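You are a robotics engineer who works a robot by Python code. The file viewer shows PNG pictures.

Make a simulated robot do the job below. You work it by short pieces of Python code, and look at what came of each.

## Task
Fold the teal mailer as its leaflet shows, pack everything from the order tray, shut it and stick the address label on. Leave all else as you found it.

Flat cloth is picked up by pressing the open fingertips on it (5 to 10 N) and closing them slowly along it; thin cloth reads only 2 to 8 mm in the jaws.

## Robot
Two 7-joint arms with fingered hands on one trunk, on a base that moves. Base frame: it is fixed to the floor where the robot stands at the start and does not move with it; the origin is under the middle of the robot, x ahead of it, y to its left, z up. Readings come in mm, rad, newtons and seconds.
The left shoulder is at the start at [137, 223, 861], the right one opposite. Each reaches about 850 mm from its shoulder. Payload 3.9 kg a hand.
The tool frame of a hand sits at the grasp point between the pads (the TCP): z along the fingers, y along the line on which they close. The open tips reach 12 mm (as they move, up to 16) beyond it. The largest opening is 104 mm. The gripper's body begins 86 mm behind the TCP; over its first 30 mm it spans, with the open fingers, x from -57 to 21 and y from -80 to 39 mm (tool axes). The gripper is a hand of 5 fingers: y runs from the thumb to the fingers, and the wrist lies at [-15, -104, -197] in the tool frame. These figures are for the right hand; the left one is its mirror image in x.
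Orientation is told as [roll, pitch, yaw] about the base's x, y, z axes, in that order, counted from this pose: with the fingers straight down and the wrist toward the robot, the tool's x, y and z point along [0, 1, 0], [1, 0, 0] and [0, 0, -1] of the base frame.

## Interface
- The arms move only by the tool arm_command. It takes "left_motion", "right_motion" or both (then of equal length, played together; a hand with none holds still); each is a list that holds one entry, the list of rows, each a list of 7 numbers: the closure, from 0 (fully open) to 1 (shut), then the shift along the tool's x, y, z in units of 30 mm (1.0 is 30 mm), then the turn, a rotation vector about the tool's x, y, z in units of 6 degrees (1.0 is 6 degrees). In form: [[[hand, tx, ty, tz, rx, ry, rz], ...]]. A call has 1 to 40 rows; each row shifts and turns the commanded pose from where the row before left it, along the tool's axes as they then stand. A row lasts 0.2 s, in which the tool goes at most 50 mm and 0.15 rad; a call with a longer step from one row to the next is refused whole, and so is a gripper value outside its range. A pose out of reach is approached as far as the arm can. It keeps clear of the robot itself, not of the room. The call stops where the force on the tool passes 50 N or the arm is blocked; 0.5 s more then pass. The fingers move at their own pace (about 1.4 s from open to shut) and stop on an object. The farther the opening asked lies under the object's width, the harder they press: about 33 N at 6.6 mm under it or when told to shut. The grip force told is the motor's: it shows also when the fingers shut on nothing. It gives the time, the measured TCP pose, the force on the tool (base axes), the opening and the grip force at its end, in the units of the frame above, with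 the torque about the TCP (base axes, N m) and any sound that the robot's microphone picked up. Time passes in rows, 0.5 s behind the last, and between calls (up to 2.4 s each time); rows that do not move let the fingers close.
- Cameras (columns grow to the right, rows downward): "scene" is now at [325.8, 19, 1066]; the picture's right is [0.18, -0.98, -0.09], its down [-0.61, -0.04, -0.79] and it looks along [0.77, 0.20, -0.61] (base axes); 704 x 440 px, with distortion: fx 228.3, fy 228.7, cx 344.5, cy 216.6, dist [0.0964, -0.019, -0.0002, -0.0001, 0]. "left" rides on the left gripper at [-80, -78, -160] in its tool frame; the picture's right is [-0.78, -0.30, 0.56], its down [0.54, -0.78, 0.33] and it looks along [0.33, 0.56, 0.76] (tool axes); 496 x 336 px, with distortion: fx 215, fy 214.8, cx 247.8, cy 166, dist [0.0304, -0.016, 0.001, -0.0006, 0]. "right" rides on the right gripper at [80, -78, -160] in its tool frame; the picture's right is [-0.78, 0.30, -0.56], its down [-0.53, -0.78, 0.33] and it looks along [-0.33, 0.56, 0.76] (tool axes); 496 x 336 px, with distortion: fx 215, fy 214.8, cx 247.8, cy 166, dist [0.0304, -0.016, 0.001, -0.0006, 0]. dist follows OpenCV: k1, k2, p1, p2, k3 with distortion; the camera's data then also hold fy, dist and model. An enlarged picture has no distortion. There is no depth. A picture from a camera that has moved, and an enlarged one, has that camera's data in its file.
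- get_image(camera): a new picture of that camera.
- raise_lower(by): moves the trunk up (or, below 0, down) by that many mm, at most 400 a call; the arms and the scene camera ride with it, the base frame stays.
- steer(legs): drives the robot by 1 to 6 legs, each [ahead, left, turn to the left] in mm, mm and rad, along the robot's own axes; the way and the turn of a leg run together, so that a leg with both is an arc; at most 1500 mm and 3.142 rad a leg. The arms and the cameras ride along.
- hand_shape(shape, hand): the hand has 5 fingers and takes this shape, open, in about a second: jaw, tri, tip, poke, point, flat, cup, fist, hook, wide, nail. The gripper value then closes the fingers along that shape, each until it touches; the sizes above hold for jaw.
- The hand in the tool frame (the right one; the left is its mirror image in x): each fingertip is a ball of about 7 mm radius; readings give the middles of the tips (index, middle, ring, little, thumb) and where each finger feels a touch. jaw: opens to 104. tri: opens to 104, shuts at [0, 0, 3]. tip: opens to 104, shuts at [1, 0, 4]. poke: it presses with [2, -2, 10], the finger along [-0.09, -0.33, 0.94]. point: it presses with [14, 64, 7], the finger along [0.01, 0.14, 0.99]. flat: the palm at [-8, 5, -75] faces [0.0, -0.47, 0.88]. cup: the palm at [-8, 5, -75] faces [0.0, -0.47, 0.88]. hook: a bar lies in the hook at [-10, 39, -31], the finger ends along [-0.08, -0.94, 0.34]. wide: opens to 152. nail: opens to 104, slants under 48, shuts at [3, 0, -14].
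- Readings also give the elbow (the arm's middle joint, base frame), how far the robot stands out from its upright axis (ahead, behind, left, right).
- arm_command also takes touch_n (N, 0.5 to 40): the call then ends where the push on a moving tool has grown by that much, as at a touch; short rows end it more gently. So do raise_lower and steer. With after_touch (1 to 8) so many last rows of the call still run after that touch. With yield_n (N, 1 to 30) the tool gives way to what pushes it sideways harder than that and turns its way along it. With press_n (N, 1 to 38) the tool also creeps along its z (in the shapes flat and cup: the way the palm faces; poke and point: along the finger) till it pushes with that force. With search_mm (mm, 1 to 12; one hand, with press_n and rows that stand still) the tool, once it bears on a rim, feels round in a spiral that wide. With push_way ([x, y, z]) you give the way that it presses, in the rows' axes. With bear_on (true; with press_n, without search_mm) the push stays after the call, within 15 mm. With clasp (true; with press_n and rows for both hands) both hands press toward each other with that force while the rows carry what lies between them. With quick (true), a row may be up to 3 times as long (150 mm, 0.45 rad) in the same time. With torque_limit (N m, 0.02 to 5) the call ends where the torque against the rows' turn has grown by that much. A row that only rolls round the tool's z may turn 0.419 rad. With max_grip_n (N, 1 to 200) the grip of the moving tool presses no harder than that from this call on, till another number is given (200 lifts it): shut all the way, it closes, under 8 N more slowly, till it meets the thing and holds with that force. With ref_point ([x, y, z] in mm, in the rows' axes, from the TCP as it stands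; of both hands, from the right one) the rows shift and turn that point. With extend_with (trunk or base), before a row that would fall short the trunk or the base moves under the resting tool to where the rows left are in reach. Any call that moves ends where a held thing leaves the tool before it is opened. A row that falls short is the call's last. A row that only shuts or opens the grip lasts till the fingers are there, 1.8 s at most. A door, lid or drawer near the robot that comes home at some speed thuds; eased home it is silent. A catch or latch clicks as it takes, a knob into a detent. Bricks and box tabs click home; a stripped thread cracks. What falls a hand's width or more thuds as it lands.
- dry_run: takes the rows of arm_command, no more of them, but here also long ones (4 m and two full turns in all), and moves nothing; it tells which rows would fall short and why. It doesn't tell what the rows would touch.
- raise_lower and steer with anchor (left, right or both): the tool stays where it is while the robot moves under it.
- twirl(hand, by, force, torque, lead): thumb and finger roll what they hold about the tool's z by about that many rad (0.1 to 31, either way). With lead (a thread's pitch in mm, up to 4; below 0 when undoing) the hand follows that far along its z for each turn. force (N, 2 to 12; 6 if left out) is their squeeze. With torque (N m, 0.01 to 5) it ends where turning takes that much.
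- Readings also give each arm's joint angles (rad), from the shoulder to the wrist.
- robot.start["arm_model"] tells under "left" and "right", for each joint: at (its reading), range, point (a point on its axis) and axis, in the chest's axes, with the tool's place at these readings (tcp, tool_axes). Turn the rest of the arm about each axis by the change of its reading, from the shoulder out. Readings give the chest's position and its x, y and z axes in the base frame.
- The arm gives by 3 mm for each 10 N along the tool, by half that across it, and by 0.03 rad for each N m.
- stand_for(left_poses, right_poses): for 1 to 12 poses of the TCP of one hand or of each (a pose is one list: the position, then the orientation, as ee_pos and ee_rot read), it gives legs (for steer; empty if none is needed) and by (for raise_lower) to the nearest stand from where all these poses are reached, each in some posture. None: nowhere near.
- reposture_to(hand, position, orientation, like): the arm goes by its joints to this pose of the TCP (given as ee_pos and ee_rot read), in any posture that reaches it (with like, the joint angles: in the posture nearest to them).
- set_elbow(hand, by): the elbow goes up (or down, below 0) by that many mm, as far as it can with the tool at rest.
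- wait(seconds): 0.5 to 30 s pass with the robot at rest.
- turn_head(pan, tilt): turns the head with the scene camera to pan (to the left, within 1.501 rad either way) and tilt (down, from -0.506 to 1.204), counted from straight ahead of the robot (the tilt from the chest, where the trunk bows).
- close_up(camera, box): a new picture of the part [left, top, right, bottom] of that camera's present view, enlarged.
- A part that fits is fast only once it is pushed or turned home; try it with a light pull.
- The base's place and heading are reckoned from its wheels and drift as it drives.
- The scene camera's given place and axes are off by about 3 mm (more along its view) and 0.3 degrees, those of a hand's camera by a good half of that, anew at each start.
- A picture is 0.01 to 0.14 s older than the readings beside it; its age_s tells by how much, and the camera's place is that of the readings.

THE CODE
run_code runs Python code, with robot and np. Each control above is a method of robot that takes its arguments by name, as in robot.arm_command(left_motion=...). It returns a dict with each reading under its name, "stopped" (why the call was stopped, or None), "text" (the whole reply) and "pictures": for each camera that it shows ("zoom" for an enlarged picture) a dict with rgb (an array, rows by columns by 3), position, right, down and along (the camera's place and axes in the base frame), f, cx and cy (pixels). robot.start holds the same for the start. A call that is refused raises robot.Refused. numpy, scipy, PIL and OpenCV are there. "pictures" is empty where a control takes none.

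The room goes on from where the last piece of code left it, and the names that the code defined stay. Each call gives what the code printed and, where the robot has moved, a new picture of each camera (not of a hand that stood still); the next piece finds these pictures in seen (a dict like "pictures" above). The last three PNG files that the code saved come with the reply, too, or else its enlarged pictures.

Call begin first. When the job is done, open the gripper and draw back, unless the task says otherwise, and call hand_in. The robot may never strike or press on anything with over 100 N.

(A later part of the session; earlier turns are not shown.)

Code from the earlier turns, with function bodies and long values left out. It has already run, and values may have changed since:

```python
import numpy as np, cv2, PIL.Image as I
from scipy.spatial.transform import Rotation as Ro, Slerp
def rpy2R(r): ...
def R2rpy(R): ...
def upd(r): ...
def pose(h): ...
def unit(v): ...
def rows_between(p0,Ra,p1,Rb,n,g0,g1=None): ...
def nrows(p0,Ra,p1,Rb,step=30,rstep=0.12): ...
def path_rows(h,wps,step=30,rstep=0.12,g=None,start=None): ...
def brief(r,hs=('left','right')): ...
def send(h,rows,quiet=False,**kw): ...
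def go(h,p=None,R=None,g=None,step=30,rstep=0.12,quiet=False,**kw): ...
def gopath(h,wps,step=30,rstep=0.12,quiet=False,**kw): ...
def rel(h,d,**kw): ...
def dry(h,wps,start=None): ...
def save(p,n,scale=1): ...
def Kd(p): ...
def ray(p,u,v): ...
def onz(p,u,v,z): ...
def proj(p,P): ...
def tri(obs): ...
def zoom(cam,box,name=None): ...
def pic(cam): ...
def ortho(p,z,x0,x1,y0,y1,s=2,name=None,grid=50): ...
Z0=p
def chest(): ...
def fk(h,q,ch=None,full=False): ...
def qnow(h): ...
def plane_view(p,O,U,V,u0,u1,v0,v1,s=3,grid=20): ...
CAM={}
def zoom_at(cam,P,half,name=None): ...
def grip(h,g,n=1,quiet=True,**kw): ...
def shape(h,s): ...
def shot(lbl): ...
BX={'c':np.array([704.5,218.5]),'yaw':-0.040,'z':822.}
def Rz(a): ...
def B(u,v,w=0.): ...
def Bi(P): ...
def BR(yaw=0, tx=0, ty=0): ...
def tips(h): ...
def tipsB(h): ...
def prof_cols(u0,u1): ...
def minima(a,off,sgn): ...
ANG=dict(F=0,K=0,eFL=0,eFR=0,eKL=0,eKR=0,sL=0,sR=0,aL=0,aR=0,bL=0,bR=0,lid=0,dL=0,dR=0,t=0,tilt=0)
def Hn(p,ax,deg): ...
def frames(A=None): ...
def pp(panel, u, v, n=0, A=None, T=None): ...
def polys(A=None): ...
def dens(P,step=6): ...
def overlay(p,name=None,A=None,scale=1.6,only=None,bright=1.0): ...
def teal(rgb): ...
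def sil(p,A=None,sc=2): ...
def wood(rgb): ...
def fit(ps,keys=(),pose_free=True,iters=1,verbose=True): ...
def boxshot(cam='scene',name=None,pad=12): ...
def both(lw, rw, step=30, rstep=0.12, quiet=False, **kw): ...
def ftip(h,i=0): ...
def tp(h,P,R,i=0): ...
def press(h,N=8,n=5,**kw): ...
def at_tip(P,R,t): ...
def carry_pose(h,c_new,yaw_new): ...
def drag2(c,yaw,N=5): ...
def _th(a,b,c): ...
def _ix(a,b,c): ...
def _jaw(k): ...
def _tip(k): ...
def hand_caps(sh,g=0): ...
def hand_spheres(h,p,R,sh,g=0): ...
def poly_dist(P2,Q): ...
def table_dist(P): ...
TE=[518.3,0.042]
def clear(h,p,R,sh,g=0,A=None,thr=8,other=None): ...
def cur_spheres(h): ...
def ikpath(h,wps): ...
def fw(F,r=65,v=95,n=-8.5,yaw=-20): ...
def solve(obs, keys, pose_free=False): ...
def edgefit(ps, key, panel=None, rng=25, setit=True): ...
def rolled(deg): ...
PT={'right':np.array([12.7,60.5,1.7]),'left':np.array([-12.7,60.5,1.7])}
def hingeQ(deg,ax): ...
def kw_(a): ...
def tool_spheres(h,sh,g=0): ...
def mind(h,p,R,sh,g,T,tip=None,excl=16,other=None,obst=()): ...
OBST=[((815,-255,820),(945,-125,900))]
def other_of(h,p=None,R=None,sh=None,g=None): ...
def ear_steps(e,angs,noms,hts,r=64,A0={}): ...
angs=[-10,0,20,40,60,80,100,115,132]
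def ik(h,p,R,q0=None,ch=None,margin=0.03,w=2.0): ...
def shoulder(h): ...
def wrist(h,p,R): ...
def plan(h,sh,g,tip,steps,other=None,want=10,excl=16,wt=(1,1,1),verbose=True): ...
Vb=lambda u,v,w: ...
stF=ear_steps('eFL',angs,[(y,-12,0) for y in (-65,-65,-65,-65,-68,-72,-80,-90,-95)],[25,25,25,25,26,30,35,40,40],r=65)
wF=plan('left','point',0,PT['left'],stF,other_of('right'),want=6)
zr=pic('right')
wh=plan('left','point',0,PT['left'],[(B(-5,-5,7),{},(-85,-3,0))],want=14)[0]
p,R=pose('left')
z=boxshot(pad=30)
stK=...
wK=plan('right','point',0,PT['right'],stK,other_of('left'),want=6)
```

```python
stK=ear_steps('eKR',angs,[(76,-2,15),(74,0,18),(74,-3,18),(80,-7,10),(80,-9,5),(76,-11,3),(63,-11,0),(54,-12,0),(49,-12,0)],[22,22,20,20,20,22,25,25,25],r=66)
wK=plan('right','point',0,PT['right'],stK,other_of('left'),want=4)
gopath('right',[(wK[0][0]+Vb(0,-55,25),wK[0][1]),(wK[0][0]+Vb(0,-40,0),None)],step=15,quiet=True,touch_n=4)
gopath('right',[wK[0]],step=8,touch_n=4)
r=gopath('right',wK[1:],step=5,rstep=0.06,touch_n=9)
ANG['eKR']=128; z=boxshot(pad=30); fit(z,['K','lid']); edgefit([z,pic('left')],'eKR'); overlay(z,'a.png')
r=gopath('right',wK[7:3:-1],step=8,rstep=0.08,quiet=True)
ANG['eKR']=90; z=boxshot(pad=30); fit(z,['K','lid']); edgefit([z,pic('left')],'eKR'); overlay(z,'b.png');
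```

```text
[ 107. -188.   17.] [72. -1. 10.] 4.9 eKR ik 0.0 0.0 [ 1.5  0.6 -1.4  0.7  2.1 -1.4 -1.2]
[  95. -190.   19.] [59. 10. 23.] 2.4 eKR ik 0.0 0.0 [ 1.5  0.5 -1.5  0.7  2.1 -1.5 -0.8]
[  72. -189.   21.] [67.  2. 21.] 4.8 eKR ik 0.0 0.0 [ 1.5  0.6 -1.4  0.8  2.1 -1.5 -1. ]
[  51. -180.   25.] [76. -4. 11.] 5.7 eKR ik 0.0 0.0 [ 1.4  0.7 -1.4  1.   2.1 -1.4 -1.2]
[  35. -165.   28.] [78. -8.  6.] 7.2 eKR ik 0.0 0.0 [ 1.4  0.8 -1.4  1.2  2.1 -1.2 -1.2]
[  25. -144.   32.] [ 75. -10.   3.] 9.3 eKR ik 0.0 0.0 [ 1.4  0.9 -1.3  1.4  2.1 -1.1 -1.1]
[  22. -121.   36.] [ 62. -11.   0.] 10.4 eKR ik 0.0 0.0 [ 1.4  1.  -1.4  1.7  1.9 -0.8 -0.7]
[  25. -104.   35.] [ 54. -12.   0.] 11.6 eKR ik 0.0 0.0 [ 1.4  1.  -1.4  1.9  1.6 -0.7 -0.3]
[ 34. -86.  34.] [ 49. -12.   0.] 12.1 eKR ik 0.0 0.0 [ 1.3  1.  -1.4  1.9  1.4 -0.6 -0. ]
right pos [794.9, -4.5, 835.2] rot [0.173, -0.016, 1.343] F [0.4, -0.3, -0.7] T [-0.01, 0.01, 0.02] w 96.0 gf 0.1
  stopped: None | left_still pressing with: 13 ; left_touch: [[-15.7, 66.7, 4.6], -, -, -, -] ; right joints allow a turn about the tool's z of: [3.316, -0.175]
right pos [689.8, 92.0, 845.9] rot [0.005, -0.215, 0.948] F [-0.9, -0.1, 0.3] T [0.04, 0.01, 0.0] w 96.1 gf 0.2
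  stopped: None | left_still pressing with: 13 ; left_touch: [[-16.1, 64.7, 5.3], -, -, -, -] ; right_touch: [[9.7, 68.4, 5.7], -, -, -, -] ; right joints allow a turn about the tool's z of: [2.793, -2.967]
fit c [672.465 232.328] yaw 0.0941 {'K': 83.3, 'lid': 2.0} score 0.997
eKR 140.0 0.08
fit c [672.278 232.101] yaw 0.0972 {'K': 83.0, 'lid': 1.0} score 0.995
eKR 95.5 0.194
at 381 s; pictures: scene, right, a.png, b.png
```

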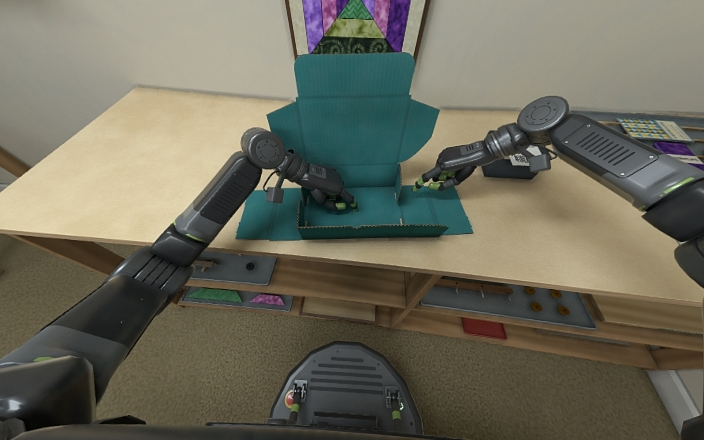

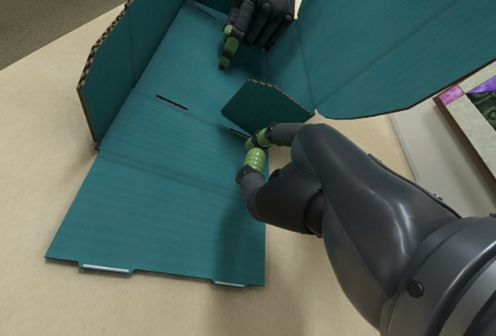

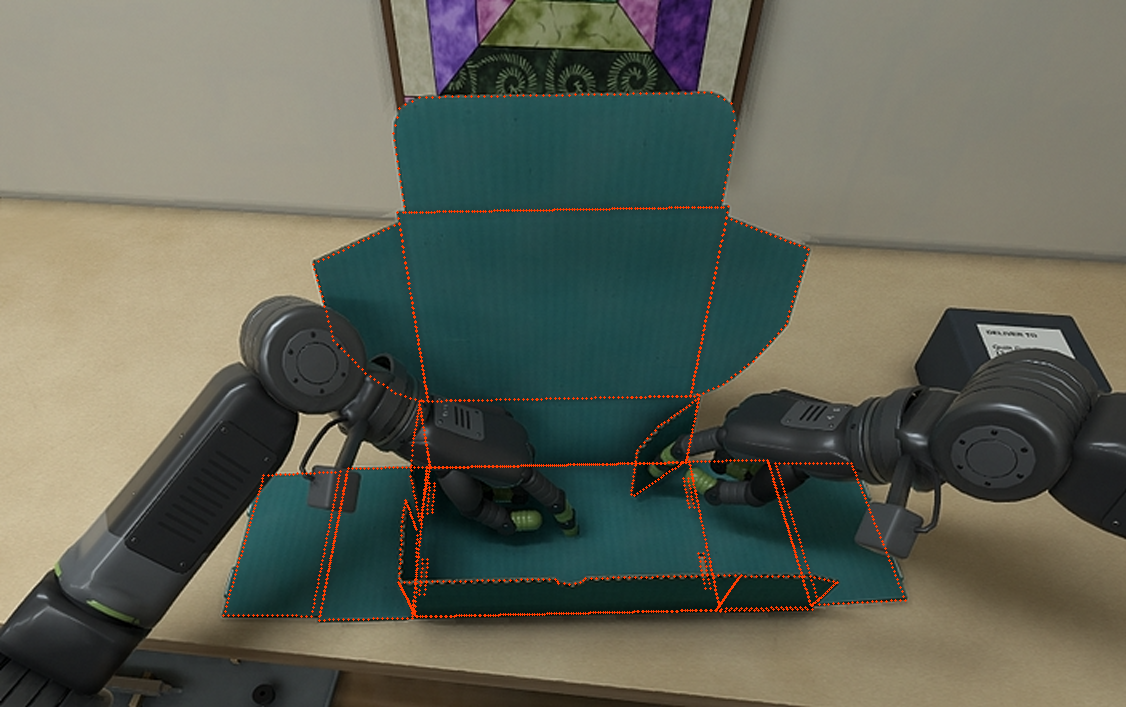

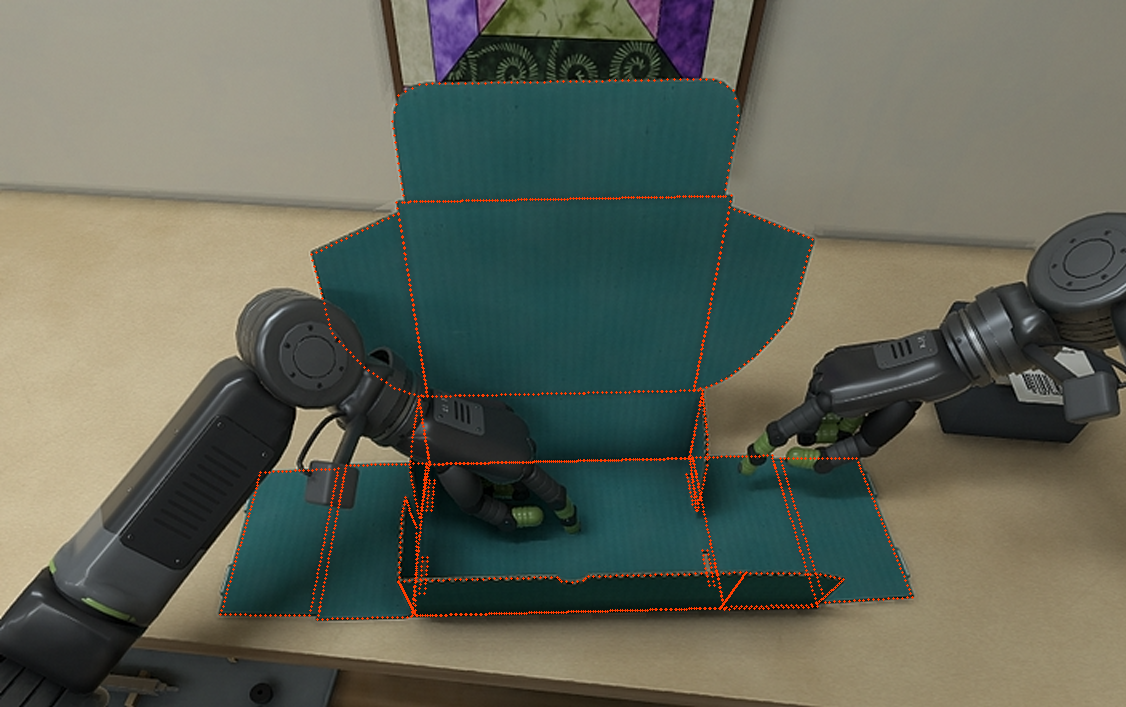

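```python
src12=r'''
def undist(p):
    if 'dist' not in p or not np.any(p['dist']): return p
    K,d=Kd(p); q={k:v for k,v in p.items() if k not in('dist','model')}; q['rgb']=cv2.undistort(p['rgb'],K,d,None,K); return q
def sil(p,A=None,sc=2):
    H,W=p['rgb'].shape[:2]; m=np.zeros((H*sc,W*sc),'u1')
    M=np.array([p['right'],p['down'],p['along']]); f=np.array([p['f'],p.get('fy',p['f'])])
    for k,P in polys(A).items():
        C=(P-p['position'])@M.T; out=[]
        for a,b in zip(C,np.roll(C,-1,0)):
            if a[2]>20: out.append(a)
            if (a[2]>20)!=(b[2]>20): out.append(a+(b-a)*(20-a[2])/(b[2]-a[2]))
        if len(out)<3: continue
        C=np.array(out); q=(C[:,:2]/C[:,2:]*f+[p['cx'],p['cy']]+0.5)*sc-0.5
        cv2.fillPoly(m,[np.round(q*16).astype('i4')],255,cv2.LINE_8,4)
    return cv2.resize(m,(W,H),interpolation=cv2.INTER_AREA)/255.
'''
open('lib.py','a').write(src12); exec(src12)
c0,y0=BX['c'].copy(),BX['yaw']
zr=undist(pic('right'))
fit([zr]); print('right',Rz(-y0)[:2,:2]@(BX['c']-c0)); overlay(zr,'a.png',scale=2)
BX['c'],BX['yaw']=c0.copy(),y0
zs=zoom_at('scene',(tips('left')[0]+tips('right')[0])/2,75)
im=cv2.resize(zs['rgb'],None,fx=2,fy=2,interpolation=cv2.INTER_CUBIC)
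for h in ('left','right'):
    for t in tips(h)[[0,4]]:
        u,v=proj(zs,t)[0]*2+0.5; cv2.circle(im,(int(u),int(v)),int(7/np.linalg.norm(t-zs['position'])*zs['f']*2),(255,0,0),1)
I.fromarray(im).save('b.png'); print(zs['f'],np.linalg.norm(t-zs['position']))
```

```text
fit c [666.022 232.355] yaw 0.099 {} score 0.994
right [-6.202  0.86 ]
1777.4 621.7014900637413
at 381 s; pictures: a.png, b.png
```

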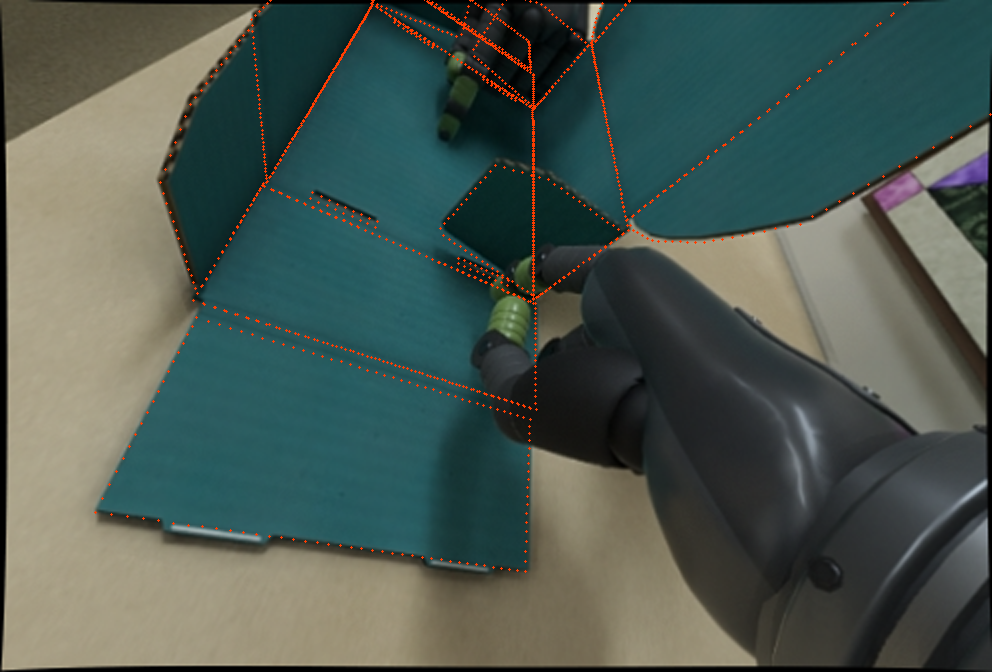

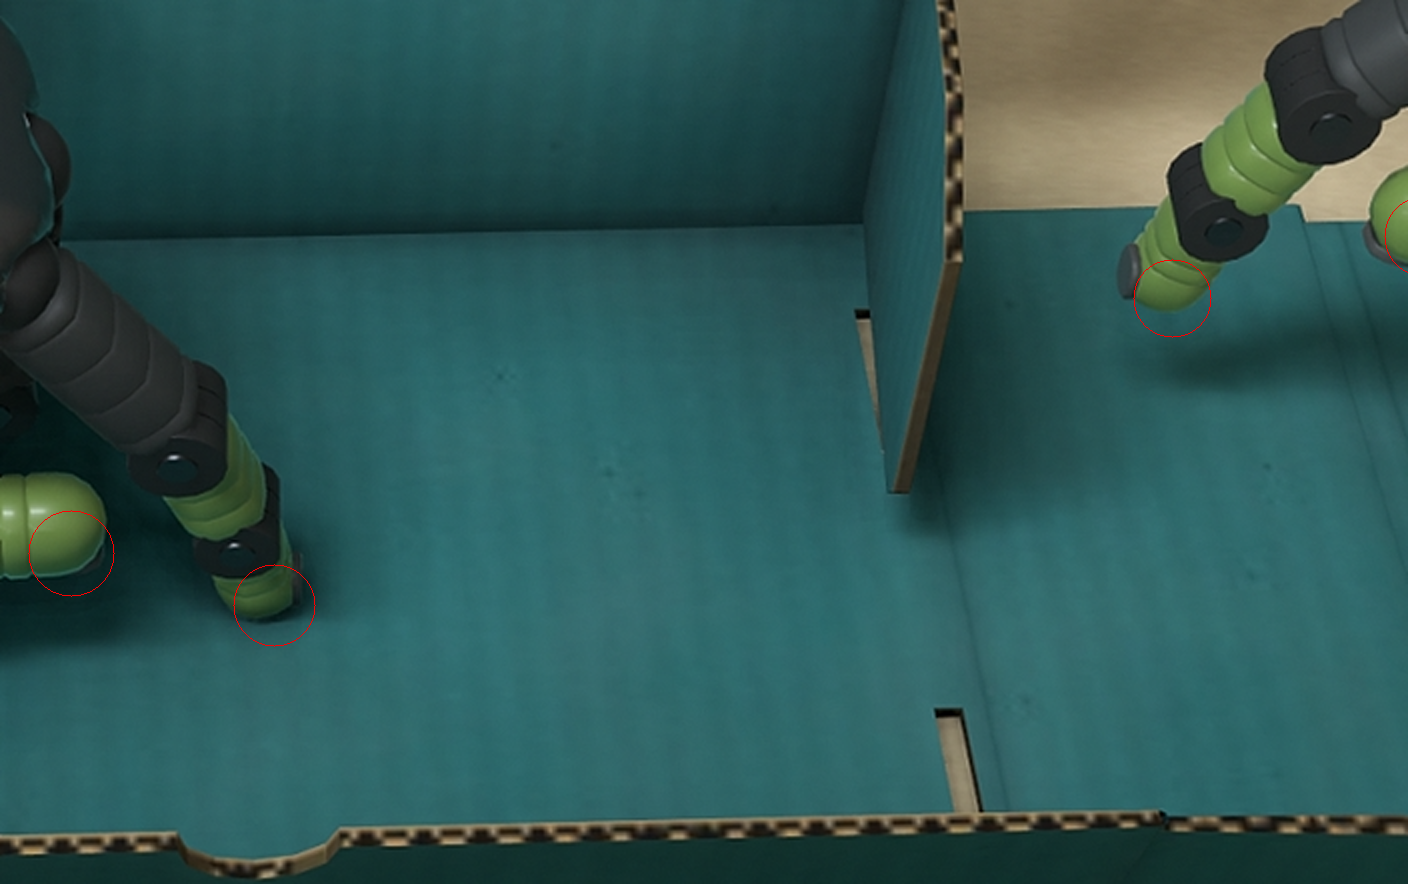

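```python
src13=r'''
def _fix(p,main):
    Q=Ro.from_rotvec(-0.0076*np.array(main['right'])+0.0034*np.array(main['down'])).as_matrix()
    p=dict(p)
    for k in ('right','down','along'): p[k]=Q@np.array(p[k])
    return p
def pic(cam):
    p=robot.get_image(camera=cam)['pictures'][cam]
    if cam=='scene': CAM['main']=p; p=_fix(p,p)
    return p
def zoom(cam,box,name=None):
    if cam=='scene': pic('scene')
    p=robot.close_up(camera=cam,box=[int(b) for b in box])['pictures']['zoom']
    if cam=='scene': p=_fix(p,CAM['main'])
    if name: save(p,name)
    return p
def Vb(u,v,w): return Rz(BX['yaw'])@np.array([u,v,w],float)
def ear_steps(e,angs,noms,hts,r=64,A0={}):
    k=-1 if e[1]=='F' else 1; g=1 if e[2]=='L' else -1
    return [(pp(e,k*(83+ht),g*(124.3+r),-8.5,A={**A0,e:a}),{**A0,e:max(a,ANG[e])},nm) for a,nm,ht in zip(angs,noms,hts)]
'''
open('lib.py','a').write(src13); exec(src13)
z=boxshot(pad=30); fit(z,['K','lid']); edgefit(z,'F'); edgefit(z,'eKR'); edgefit(z,'eFL')
p=pic('scene'); e1,e2=onz(p,200,253,820),onz(p,550,291,820); print(e1,e2)
angs=[-10,0,20,40,60,80,100,113,126]
stF=ear_steps('eFR',angs,[(y,-12,0) for y in (55,55,55,60,65,72,80,88,92)],[25,25,25,25,25,28,33,38,38],r=65)
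wF=plan('right','point',0,PT['right'],stF,other_of('left'),want=6)
p,R=pose('right')
gopath('right',[(p+Vb(0,-90,25),None),(wF[0][0]+Vb(0,-65,15),wF[0][1])],step=20,quiet=True)
gopath('right',[wF[0]],step=8,touch_n=4)
r=gopath('right',wF[1:],step=5,rstep=0.06,touch_n=9)
ANG['eFR']=126; z=boxshot(pad=30); edgefit(z,'F'); edgefit([z],'eFR'); overlay(z,'a.png')
r=gopath('right',wF[7:3:-1],step=8,rstep=0.08,quiet=True)
ANG['eFR']=90; z=boxshot(pad=30); fit(z,['K','lid']); edgefit(z,'F'); edgefit([z],'eFR'); edgefit([z],'eKR'); overlay(z,'b.png'); overlay(pic('right'),'c.png',scale=2);
```

```text
fit c [667.148 229.439] yaw 0.096 {'K': 79.7, 'lid': 6.6} score 0.997
F 80.0 0.246
eKR 96.5 0.149
eFL 88.0 0.188
[524.268 569.504 820.   ] [ 493.476 -172.604  820.   ]
[-107. -187.   20.] [ 55. -12.   0.] 11.6 eFR ik 0.0 0.0 [ 1.2  1.5 -1.5  2.2  1.9 -0.5 -0.7]
[ -96. -189.   22.] [ 49. -20.  -9.] 5.7 eFR ik 0.1 0.0 [ 1.2  1.6 -1.6  2.3  1.3 -0.2 -0.3]
[ -73. -188.   26.] [ 52. -16.  -5.] 6.2 eFR ik 0.0 0.0 [ 1.2  1.5 -1.5  2.2  1.8 -0.4 -0.6]
[ -53. -180.   30.] [ 58. -14.  -2.] 7.2 eFR ik 0.0 0.0 [ 1.3  1.4 -1.5  2.   2.  -0.6 -0.8]
[ -36. -164.   33.] [ 64. -13.  -1.] 8.6 eFR ik 0.0 0.0 [ 1.3  1.3 -1.4  1.9  2.  -0.7 -0.9]
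[ -26. -144.   37.] [ 72. -12.  -0.] 9.8 eFR ik 0.0 0.0 [ 1.3  1.1 -1.4  1.8  2.1 -0.9 -1. ]
[ -24. -121.   43.] [ 80. -12.  -0.] 10.7 eFR ik 0.0 0.0 [ 1.4  1.  -1.4  1.7  2.1 -1.  -1.1]
[ -27. -107.   47.] [ 88. -12.  -0.] 11.1 eFR ik 0.0 0.0 [ 1.4  0.9 -1.4  1.6  2.2 -1.1 -1.2]
[-33. -93.  46.] [ 92. -12.  -0.] 7.9 eKR ik 0.0 0.0 [ 1.4  0.9 -1.4  1.6  2.2 -1.1 -1.2]
right pos [561.1, -25.0, 831.1] rot [-0.003, -0.213, 1.056] F [-0.6, -0.1, 0.6] T [0.03, 0.01, -0.03] w 96.1 gf 0.1
  stopped: None | left_still pressing with: 13 ; left_touch: [[-16.1, 65.3, 5.5], -, -, -, -] ; right joints allow a turn about the tool's z of: [0.175, -3.142]
right pos [663.9, 79.4, 856.9] rot [0.007, -0.215, 1.697] F [0.3, -0.4, -0.5] T [0.0, -0.03, 0.01] w 0.2 gf 0.0
  stopped: None | left_still pressing with: 13 ; left_touch: [[-15.6, 65.1, 4.4], -, -, -, -] ; right_touch: [[18.6, 68.2, 5.1], -, -, -, -] ; right joints allow a turn about the tool's z of: [3.491, -2.269]
F 79.5 0.264
eFR 129.5 0.121
fit c [666.818 229.952] yaw 0.0961 {'K': 79.3, 'lid': 7.2} score 0.997
F 79.5 0.256
eFR 87.0 0.142
eKR 96.0 0.142
at 401 s; pictures: scene, right, left, a.png, b.png, c.png
```

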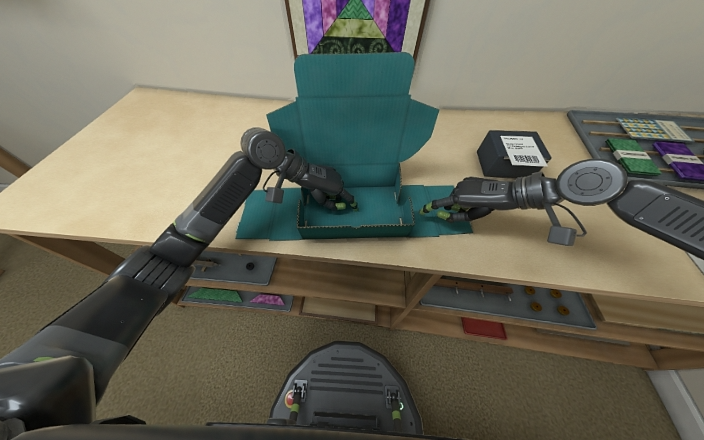

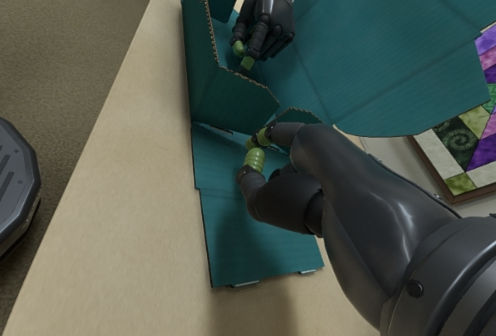

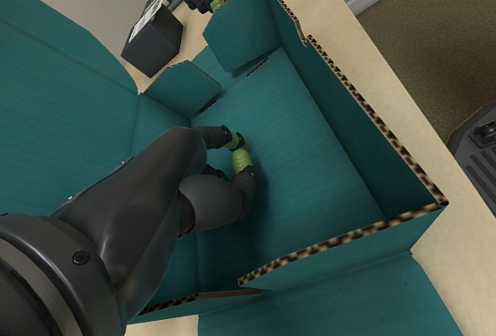

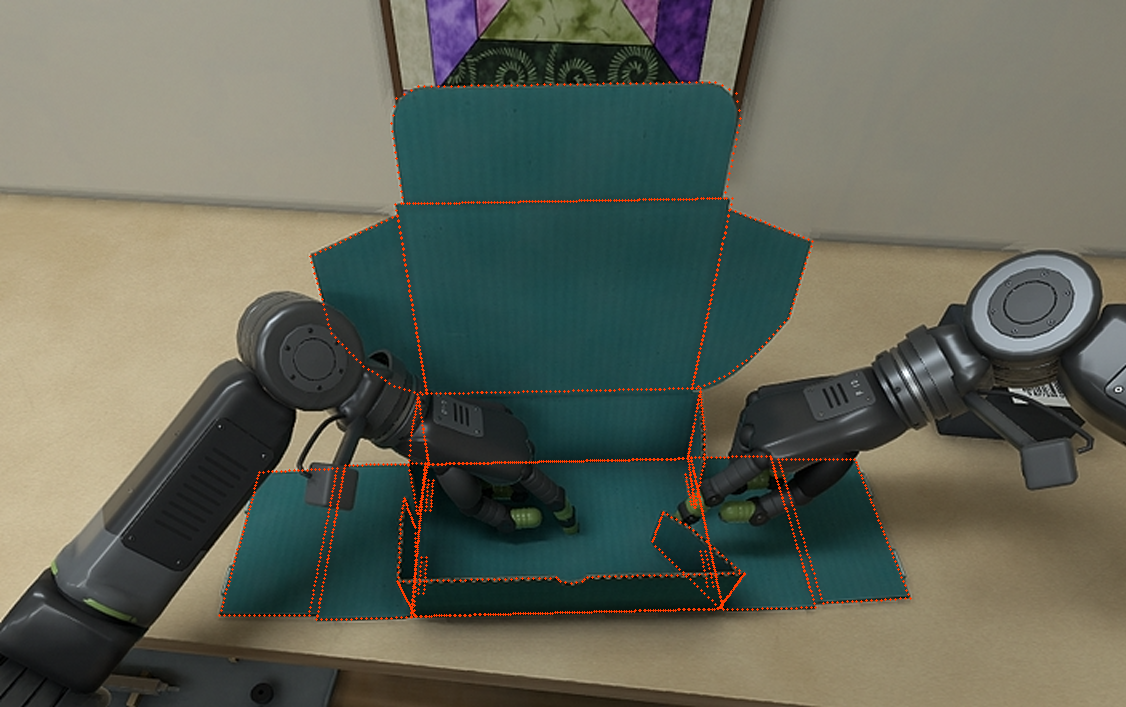

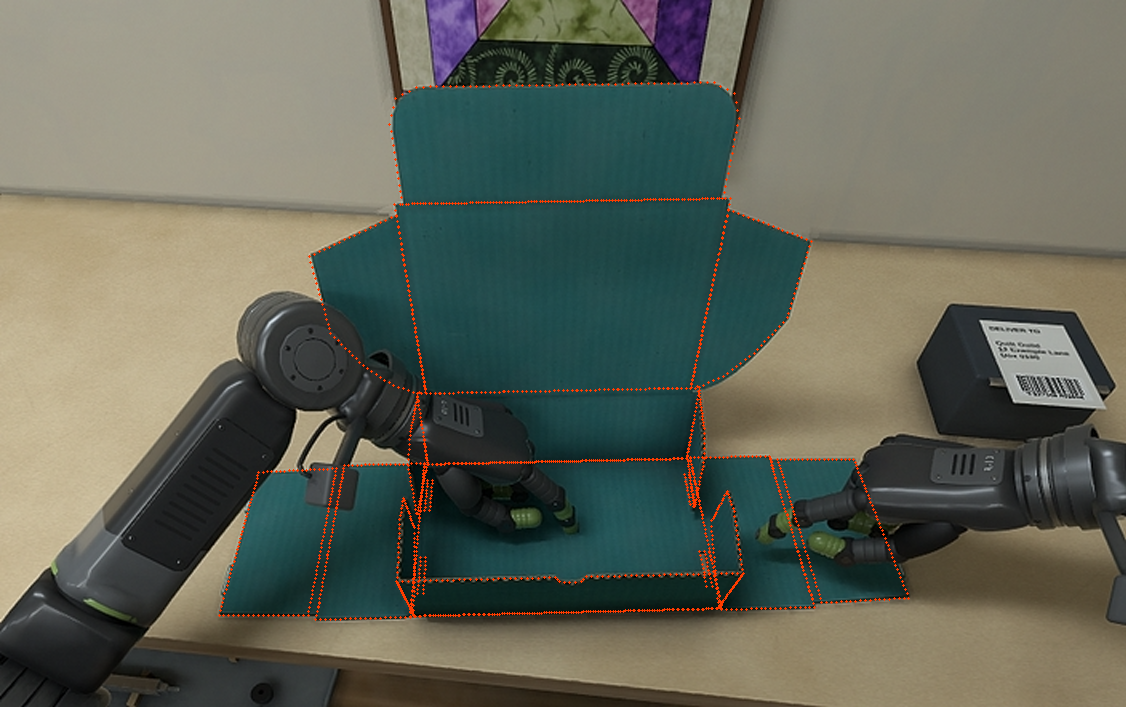

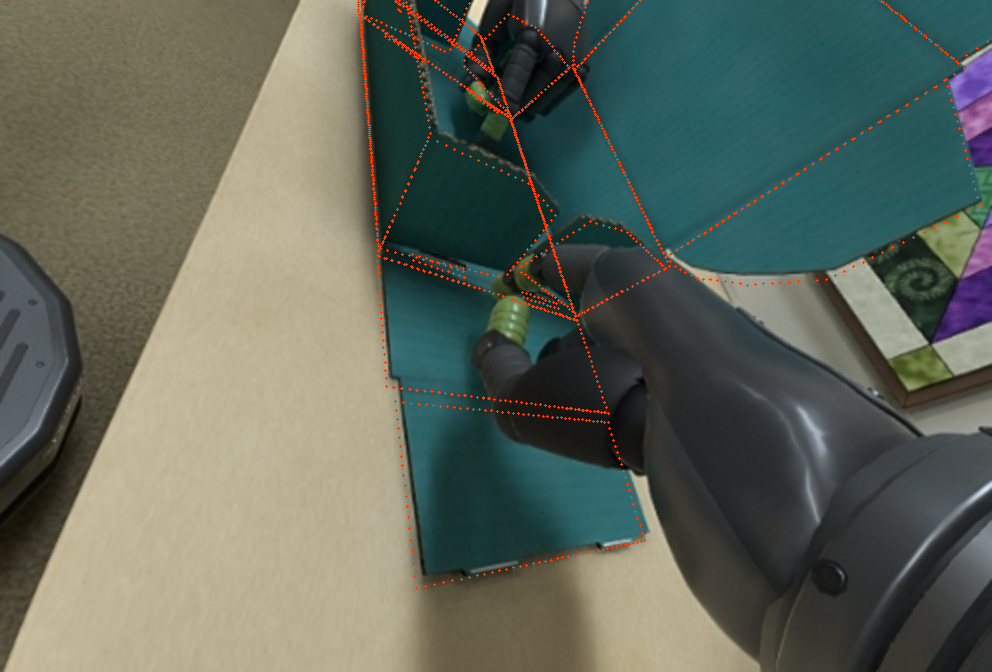

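```python
Zc=_fix(Z0,dict(right=[-0.038,-0.999,0],down=[-0.754,0.029,-0.656]))
from scipy.ndimage import gaussian_filter1d as gf
Rb0=Rz(-0.040); O0=np.array([704.5,218.5,822.3])
im=plane_view(Zc,O0,-Rb0[:,1],-Rb0[:,0],-300,300,-410,175,s=4,grid=0); g=im[...,1].astype(float); rg=im[...,0]/(im[...,1]+1.)
def mins(a,off):
    d=gf(a,3)-gf(a,14); return [round(-(i/4+off),1) for i in range(6,len(a)-6) if d[i]==d[i-6:i+7].min() and -9<d[i]<-2.5]
def edges(a,off):
    a=gf(a,1)>0.8; return [round(-(i/4+off),1) for i in np.nonzero(a[1:]!=a[:-1])[0]]
for nm,(u0,u1) in dict(front=(-140,-100),floor=(-20,10),back=(95,130),lid=(240,280),tuck=(330,360),tab=(30,45)).items():
    sl=slice((410-u1)*4,(410-u0)*4); print(nm,mins(g[sl].mean(0),-300),'edges',edges(rg[sl].mean(0),-300))
for nm,(v0,v1) in dict(mid=(30,90),inL=(230,270),inR=(-270,-230)).items():
    sl=slice((300-v1)*4,(300-v0)*4); print(nm,mins(g[:,sl].mean(1),-410),'edges',edges(rg[:,sl].mean(1),-410))
```

```text
front [123.0, -124.5] edges [np.float64(287.0), np.float64(201.0), np.float64(-202.5), np.float64(-287.5)]
floor [208.5, 201.5, 125.8, -128.2, -203.8, -210.8] edges [np.float64(281.8), np.float64(-284.2)]
back [122.2, -125.0] edges [np.float64(199.8), np.float64(-202.8)]
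lid [113.0, -117.8] edges [np.float64(179.5), np.float64(-183.5)]
tuck [] edges [np.float64(108.0), np.float64(-112.8)]
tab [208.2, 201.2, 125.5, 115.2, -118.0, -128.5, -203.8, -211.0] edges [np.float64(283.0), np.float64(120.8), np.float64(116.8), np.float64(-119.2), np.float64(-123.8), np.float64(-285.5)]
mid [311.2, 151.8, 76.5, -87.5] edges [np.float64(380.5), np.float64(-164.0)]
inL [] edges [np.float64(72.8), np.float64(-83.5)]
inR [] edges [np.float64(71.2), np.float64(-85.5)]
at 401 s; pictures: none, as the robot has not moved
```

```python
src14=r'''
UF,UL,UT=82.,157.3,316.7; VE,VS,VA,VB,VI,VD=123.7,127.,202.6,209.6,282.6,115.4
def frames(A=None):
    A={**ANG,**(A or {})}; T={}
    T['floor']=Hn((UF,0),(0,1,0),A['tilt'])
    T['F']=T['floor']@Hn((-UF,0),(0,1,0),A['F']); T['K']=T['floor']@Hn((UF,0),(0,-1,0),A['K'])
    T['lid']=T['K']@Hn((UL,0),(0,-1,0),A['lid']); T['t']=T['lid']@Hn((UT,0),(0,-1,0),A['t'])
    for s,g in (('L',1),('R',-1)):
        T['eF'+s]=T['F']@Hn((0,g*VE),(g,0,0),A['eF'+s]); T['eK'+s]=T['K']@Hn((0,g*VE),(g,0,0),A['eK'+s])
        T['s'+s]=T['floor']@Hn((0,g*VS),(g,0,0),A['s'+s]); T['a'+s]=T['s'+s]@Hn((0,g*VA),(g,0,0),A['a'+s]); T['b'+s]=T['a'+s]@Hn((0,g*VB),(g,0,0),A['b'+s])
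        T['d'+s]=T['lid']@Hn((0,g*VD),(g,0,0),A['d'+s])
    return T
POLY={'floor':[(-UF,-VS),(-UF,VS),(UF,VS),(UF,-VS)],
'F':[(-UF,-VE),(-157.5,-VE),(-157.5,-11),(-150,-8),(-147,0),(-150,8),(-157.5,11),(-157.5,VE),(-UF,VE)],
'K':[(UF,-VE),(UL,-VE),(UL,VE),(UF,VE)],
'lid':[(UL,-VD),(UT,-VD),(UT,VD),(UL,VD)],
't':[(UT,-110.4),(366,-110.4),(380,-104.5),(386,-90),(386,90),(380,104.5),(366,110.4),(UT,110.4)]}
for s,g in (('L',1),('R',-1)):
    for w,k in (('F',-1),('K',1)):
        POLY['e'+w+s]=[(k*a,g*b) for a,b in [(84.5,VE),(84.5,197),(88,201),(139.5,201),(151.5,176),(155,VE)]]
    POLY['s'+s]=[(a,g*b) for a,b in [(-83,VS),(-83,VA),(83,VA),(83,VS)]]
    POLY['a'+s]=[(a,g*b) for a,b in [(-79.5,VA),(-79,VB),(79,VB),(79.5,VA)]]
    POLY['b'+s]=[(a,g*b) for a,b in [(-79,VB),(-76.5,VI),(76.5,VI),(79,VB)]]
    POLY['d'+s]=[(a,g*b) for a,b in [(158.5,VD),(160.5,126),(169,142),(192,163),(224.5,181),(286,181),(309.5,VD)]]
SLOTS=[[(k*a,g*b) for a,b in [(26,118),(61,118),(61,122.3),(26,122.3)]] for k in (1,-1) for g in (1,-1)]
FREE={'F':[[(-157.5,-120),(-157.5,-14)],[(-157.5,14),(-157.5,120)]],'t':[[(386,-90),(386,90)]]}
for s,g in (('L',1),('R',-1)):
    for w,k in (('F',-1),('K',1)): FREE['e'+w+s]=[[(k*155,g*127),(k*151.5,g*176),(k*139.5,g*201),(k*120,g*201)]]
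    FREE['b'+s]=[[(-76,g*VI),(76,g*VI)],[(-79,g*VB),(-76.5,g*VI)]]; FREE['s'+s]=[[(-83,g*135),(-83,g*VA)]]
    FREE['d'+s]=[[(192,g*163),(224.5,g*181),(286,g*181),(308.5,g*119)]]
TE[:]=[500.6,0.0415]
MID={'left':np.array([11.,102.8,-15.7]),'right':np.array([-11.,102.8,-15.7])}
PT={'right':np.array([12.7,60.5,1.7]),'left':np.array([-12.7,60.5,1.7])}
def hingeQ(deg,ax): return Ro.from_rotvec(Rz(BX['yaw'])@np.array(ax,float)*np.radians(deg)).as_matrix()
'''
open('lib.py','a').write(src14); exec(src14)
TE[:]=[512.5,0.042]
p,R=pose('left'); gopath('left',[(p+[0,0,20],None)],step=6,quiet=True); gopath('left',[(p+[0,0,120],None)],quiet=True)
go('right',pose('right')[0]+Vb(-10,-130,40),quiet=True)
z=boxshot(pad=30); fit(z,['K','lid']); edgefit(z,'F')
for e in ('eFL','eFR','eKL','eKR'): edgefit(z,e,rng=15)
overlay(z,'a.png')
p=pic('scene'); zz=zoom('scene',[150,235,550,300],'b.png')
```

```text
fit c [666.724 229.147] yaw 0.0963 {'K': 81.3, 'lid': 0.1} score 0.99
F 79.5 0.256
eFL 87.0 0.206
eFR 87.0 0.146
eKL 88.0 0.153
eKR 96.5 0.144
at 406 s; pictures: scene, right, left, a.png, b.png
```

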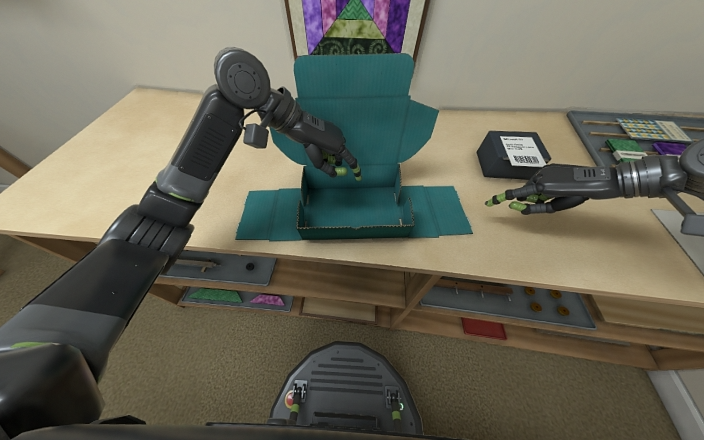

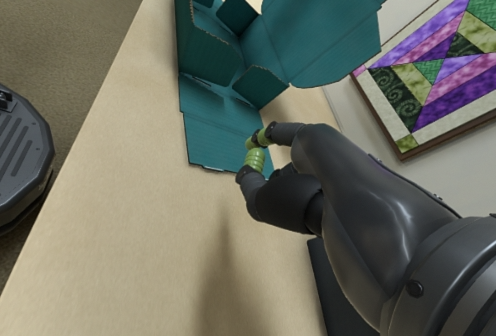

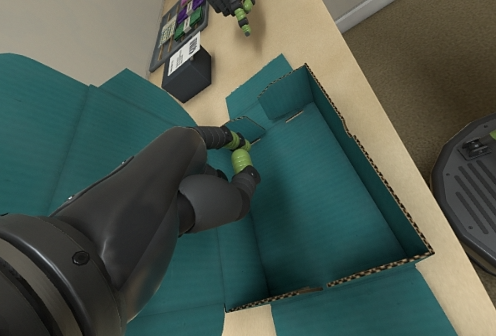

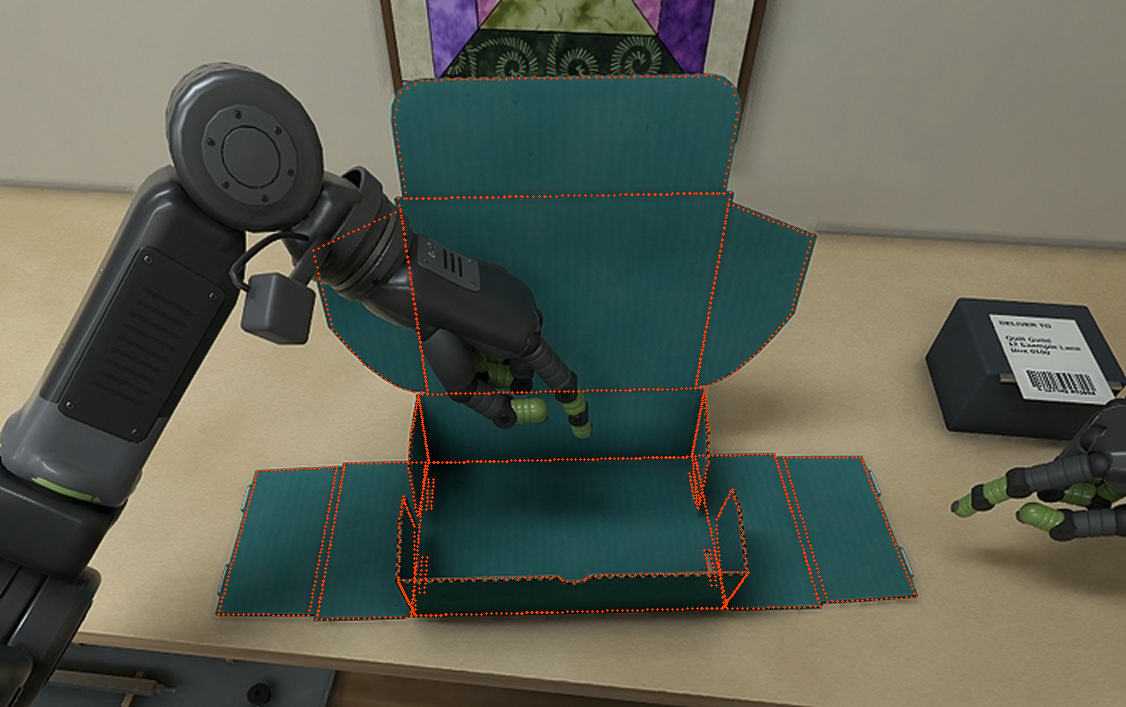

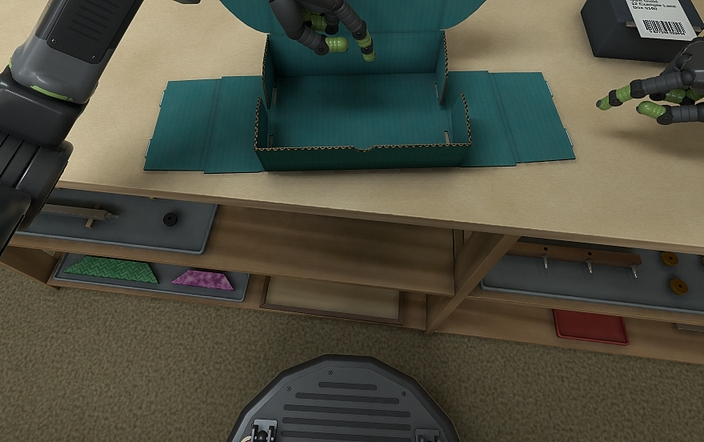

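```python
src15=r'''
OBST.append(((520,-900,820),(735,-465,1130)))
def armgap(h,q=None):
    q=qnow(h) if q is None else q; pts=fk(h,q,full=True)[2]
    Ps=np.vstack([np.linspace(pts[1],pts[3],10),np.linspace(pts[3],pts[5],10)])
    out=[round(float((np.linalg.norm(np.maximum(0,np.maximum(np.array(lo)-Ps,Ps-np.array(hi))),axis=1)-55).min())) for lo,hi in OBST]
    return out+[round(float((table_dist(Ps)-55).min()))], np.round(pts[3])
'''
open('lib.py','a').write(src15); exec(src15)
Rp=BR(0,-9); pp0=pp('F',-UF-60,-82)-Rp@np.array([-1,0,3.5])
Rf=BR(75,-21); pf0=at_tip(B(-5,-305,13),Rf,MID['right'])
print(clear('left',pp0,Rp,'tip',0.6),clear('right',pf0,Rf,'flat',thr=15))
q,e,er=ik('right',pf0,Rf); print(q,e,armgap('right',q))
print(dry('left',[(pp0+[0,0,70],Rp),(pp0,Rp),(pp0+[0,15,60],hingeQ(-11,(1,0,0))@Rp)])); print(dry('right',[(pf0+[0,0,50],Rf),(pf0,Rf)]))
```

```text
[] [('index', 'table', 9.8), ('rest', 'table', 1.5)]
[ 1.042  1.142 -1.186  1.087  2.486 -1.336 -1.766] 0.02568985627865624 ([127, 79, 55], array([ 365., -292., 1018.]))
every row is in reach
left fingertips at the last pose, as now bent (base frame): [[643.0, 150.0, 956.0], [563.0, 173.0, 996.0], [559.0, 189.0, 998.0], [556.0, 202.0, 1000.0], [609.0, 146.0, 978.0]]
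every row is in reach
right fingertips at the last pose, as now bent (base frame): [[660.0, -101.0, 809.0], [670.0, -190.0, 836.0], [684.0, -197.0, 840.0], [695.0, -200.0, 843.0], [651.0, -139.0, 821.0]]
at 406 s; pictures: scene
```

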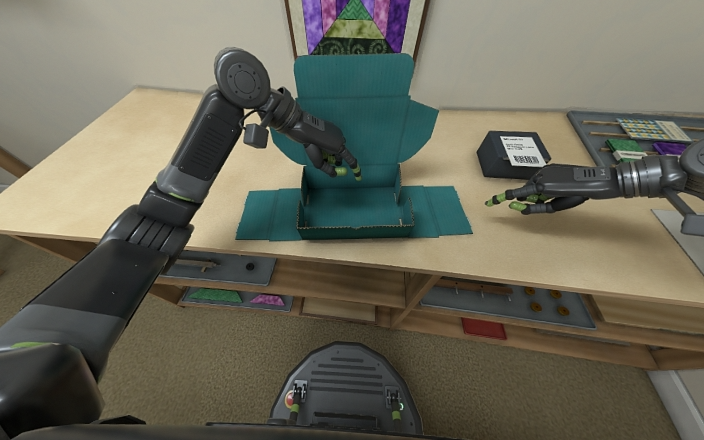

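```python
rel('right',[0,-15,25],quiet=True); shape('right','flat'); shape('left','tip'); grip('left',0.6)
both([(pp0+[0,0,75],Rp)],[(pf0+Vb(0,-10,50),Rf)],quiet=True)
both([(pp0,Rp)],[(pf0+[0,0,3],Rf)],step=8,touch_n=5)
print(armgap('right'))
r=grip('left',1.0,max_grip_n=20); brief(r,('left',))
P0,Rp0=pose('left')
def rolled(deg,g=1):
    Q=hingeQ(-g*deg,(1,0,0)); O=B(0,g*220,-2); return O+Q@(P0-O),Q@Rp0
gopath('left',[rolled(a) for a in (4,8,12)],step=5)
save(pic('right'),'a.png',2); z=boxshot(name='b.png',pad=30)
```

```text
left pos [581.0, 139.1, 884.3] rot [0.001, -0.163, 0.094] F [0.2, 0.3, 0.1] T [0.01, 0.01, 0.04] w 43.1 gf 0.0
right pos [664.9, -160.8, 787.7] rot [-0.001, -0.366, 1.407] F [-0.9, 0.2, 0.2] T [0.01, -0.01, 0.0] w 96.2 gf 0.1
  stopped: None | left joints allow a turn about the tool's z of: [1.571, -1.047] ; right joints allow a turn about the tool's z of: [1.047, -1.571]
([128, 81, 62], array([ 364., -296., 1028.]))
left pos [581.1, 139.1, 884.3] rot [0.001, -0.163, 0.094] F [0.7, 0.6, 0.5] T [-0.03, -0.05, 0.02] w 1.1 gf 19.6
  stopped: None | left_mean force: [-0.06, -0.07, 0.12] ; left_touch: [[-0.2, 4.3, 3.0], -, -, -, [0.2, 0.6, 2.4]] ; right_mean force: [-0.05, -0.01, -0.06] ; left joints allow a turn about the tool's z of: [1.571, -1.047]
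left pos [579.7, 159.5, 946.4] rot [-0.203, -0.157, 0.124] F [0.7, -0.6, -0.8] T [0.06, 0.04, -0.02] w 0.9 gf 20.1
  stopped: None | left_touch: [[-1.8, 5.0, 2.3], -, -, -, [0.9, 2.5, 3.2]] ; left joints allow a turn about the tool's z of: [1.396, -1.047]
at 424 s; pictures: scene, right, left, a.png, b.png
```

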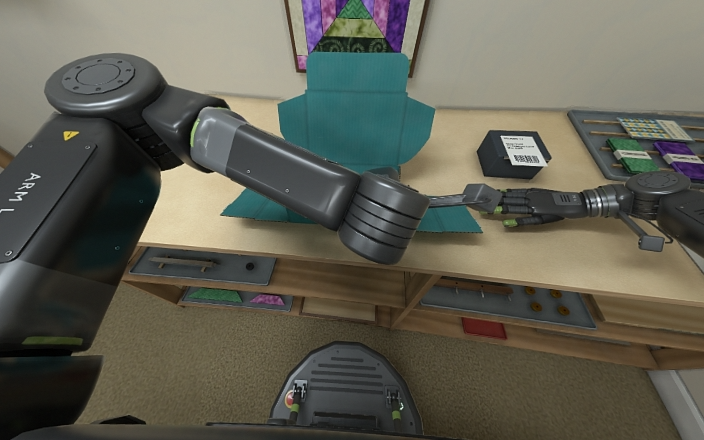

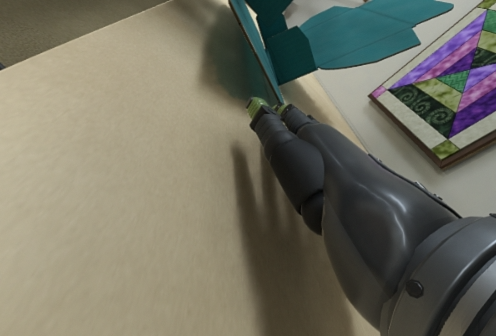

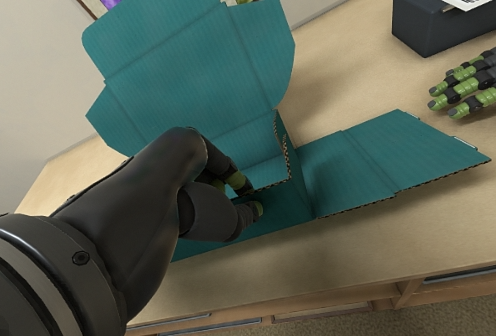

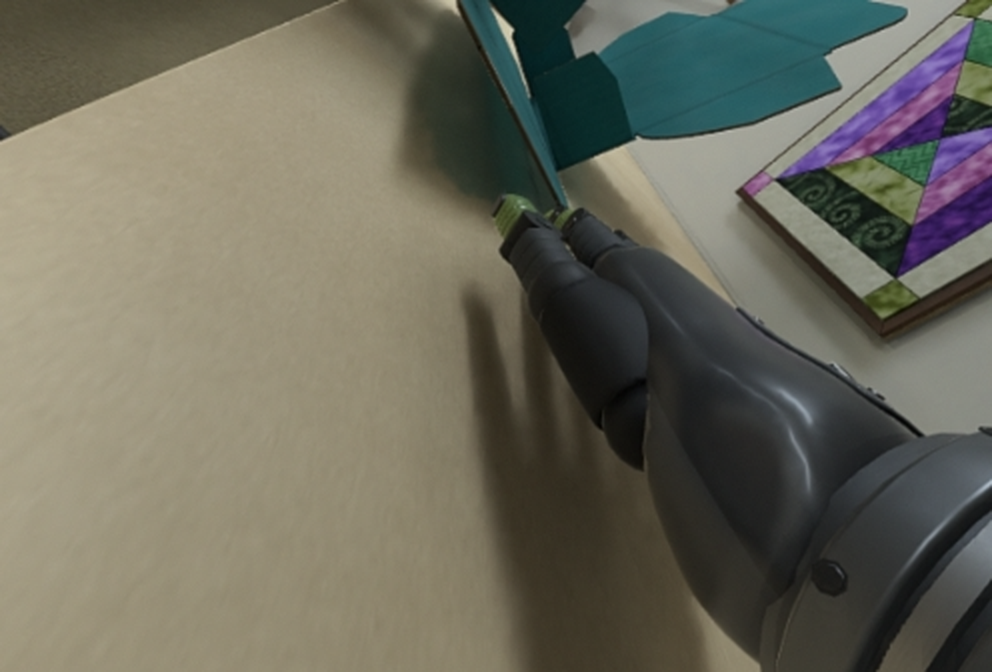

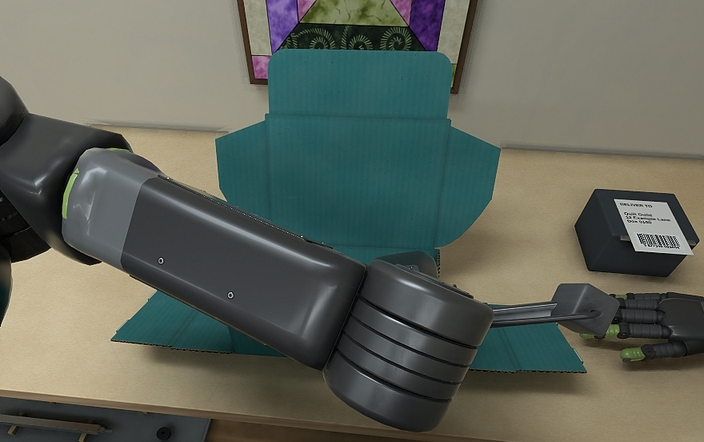

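```python
zl=pic('left'); zr=pic('right')
a,e=tri([(z,587,373),(zl,491,160)]); print(Bi(a),e)
a,e=tri([(zr,283,104),(zl,397,109)]); print(Bi(a),e)
print(tipsB('right'))
```

```text
[-100.105 -278.374   37.871] [1.6831876654212423, 1.6831876654212148]
[   4.717 -259.742   27.792] [7.567259249145295, 7.567259249145314]
[[ -30.962 -307.388   23.904]
 [  -4.837 -303.34    22.436]
 [  12.536 -316.202   23.368]
 [  27.393 -347.438   23.14 ]
 [ -70.173 -343.436   29.897]]
at 424 s; pictures: none, as the robot has not moved
```

```python
rel('left',[6,0,20],step=5,quiet=True)
Rf=BR(82,-21)
gopath('right',[(at_tip(B(-70,-305,12),Rf,MID['right']),Rf),(at_tip(B(-66,-240,12),Rf,MID['right']),Rf)],step=6,touch_n=3)
save(pic('left'),'a.png',2)
gopath('left',[rolled(12),rolled(6),(P0+[0,0,10],Rp0)],step=6,touch_n=5)
save(pic('left'),'b.png',2); print(armgap('right'))
```

```text
right pos [609.6, -104.9, 783.1] rot [0.005, -0.37, 1.526] F [-0.2, -0.7, 0.4] T [0.05, -0.01, -0.03] w 96.2 gf 0.0
  stopped: None | left_touch: [[-1.2, 5.0, 2.7], -, -, -, [0.5, 2.2, 3.7]] ; right joints allow a turn about the tool's z of: [1.047, -1.92]
left pos [582.7, 139.1, 895.4] rot [-0.003, -0.163, 0.1] F [-0.1, 0.0, 0.3] T [0.0, -0.03, 0.01] w 0.7 gf 20.4
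  stopped: None | left_touch: [[-1.4, 3.5, 3.3], -, -, -, [-0.8, 1.3, 3.0]] ; right_touch: [-, [-9.8, 79.0, -57.6], -, -, -] ; left joints allow a turn about the tool's z of: [4.712, -1.047]
([149, 122, 56], array([ 332., -310., 1038.]))
at 434 s; pictures: scene, right, left, a.png, b.png
```

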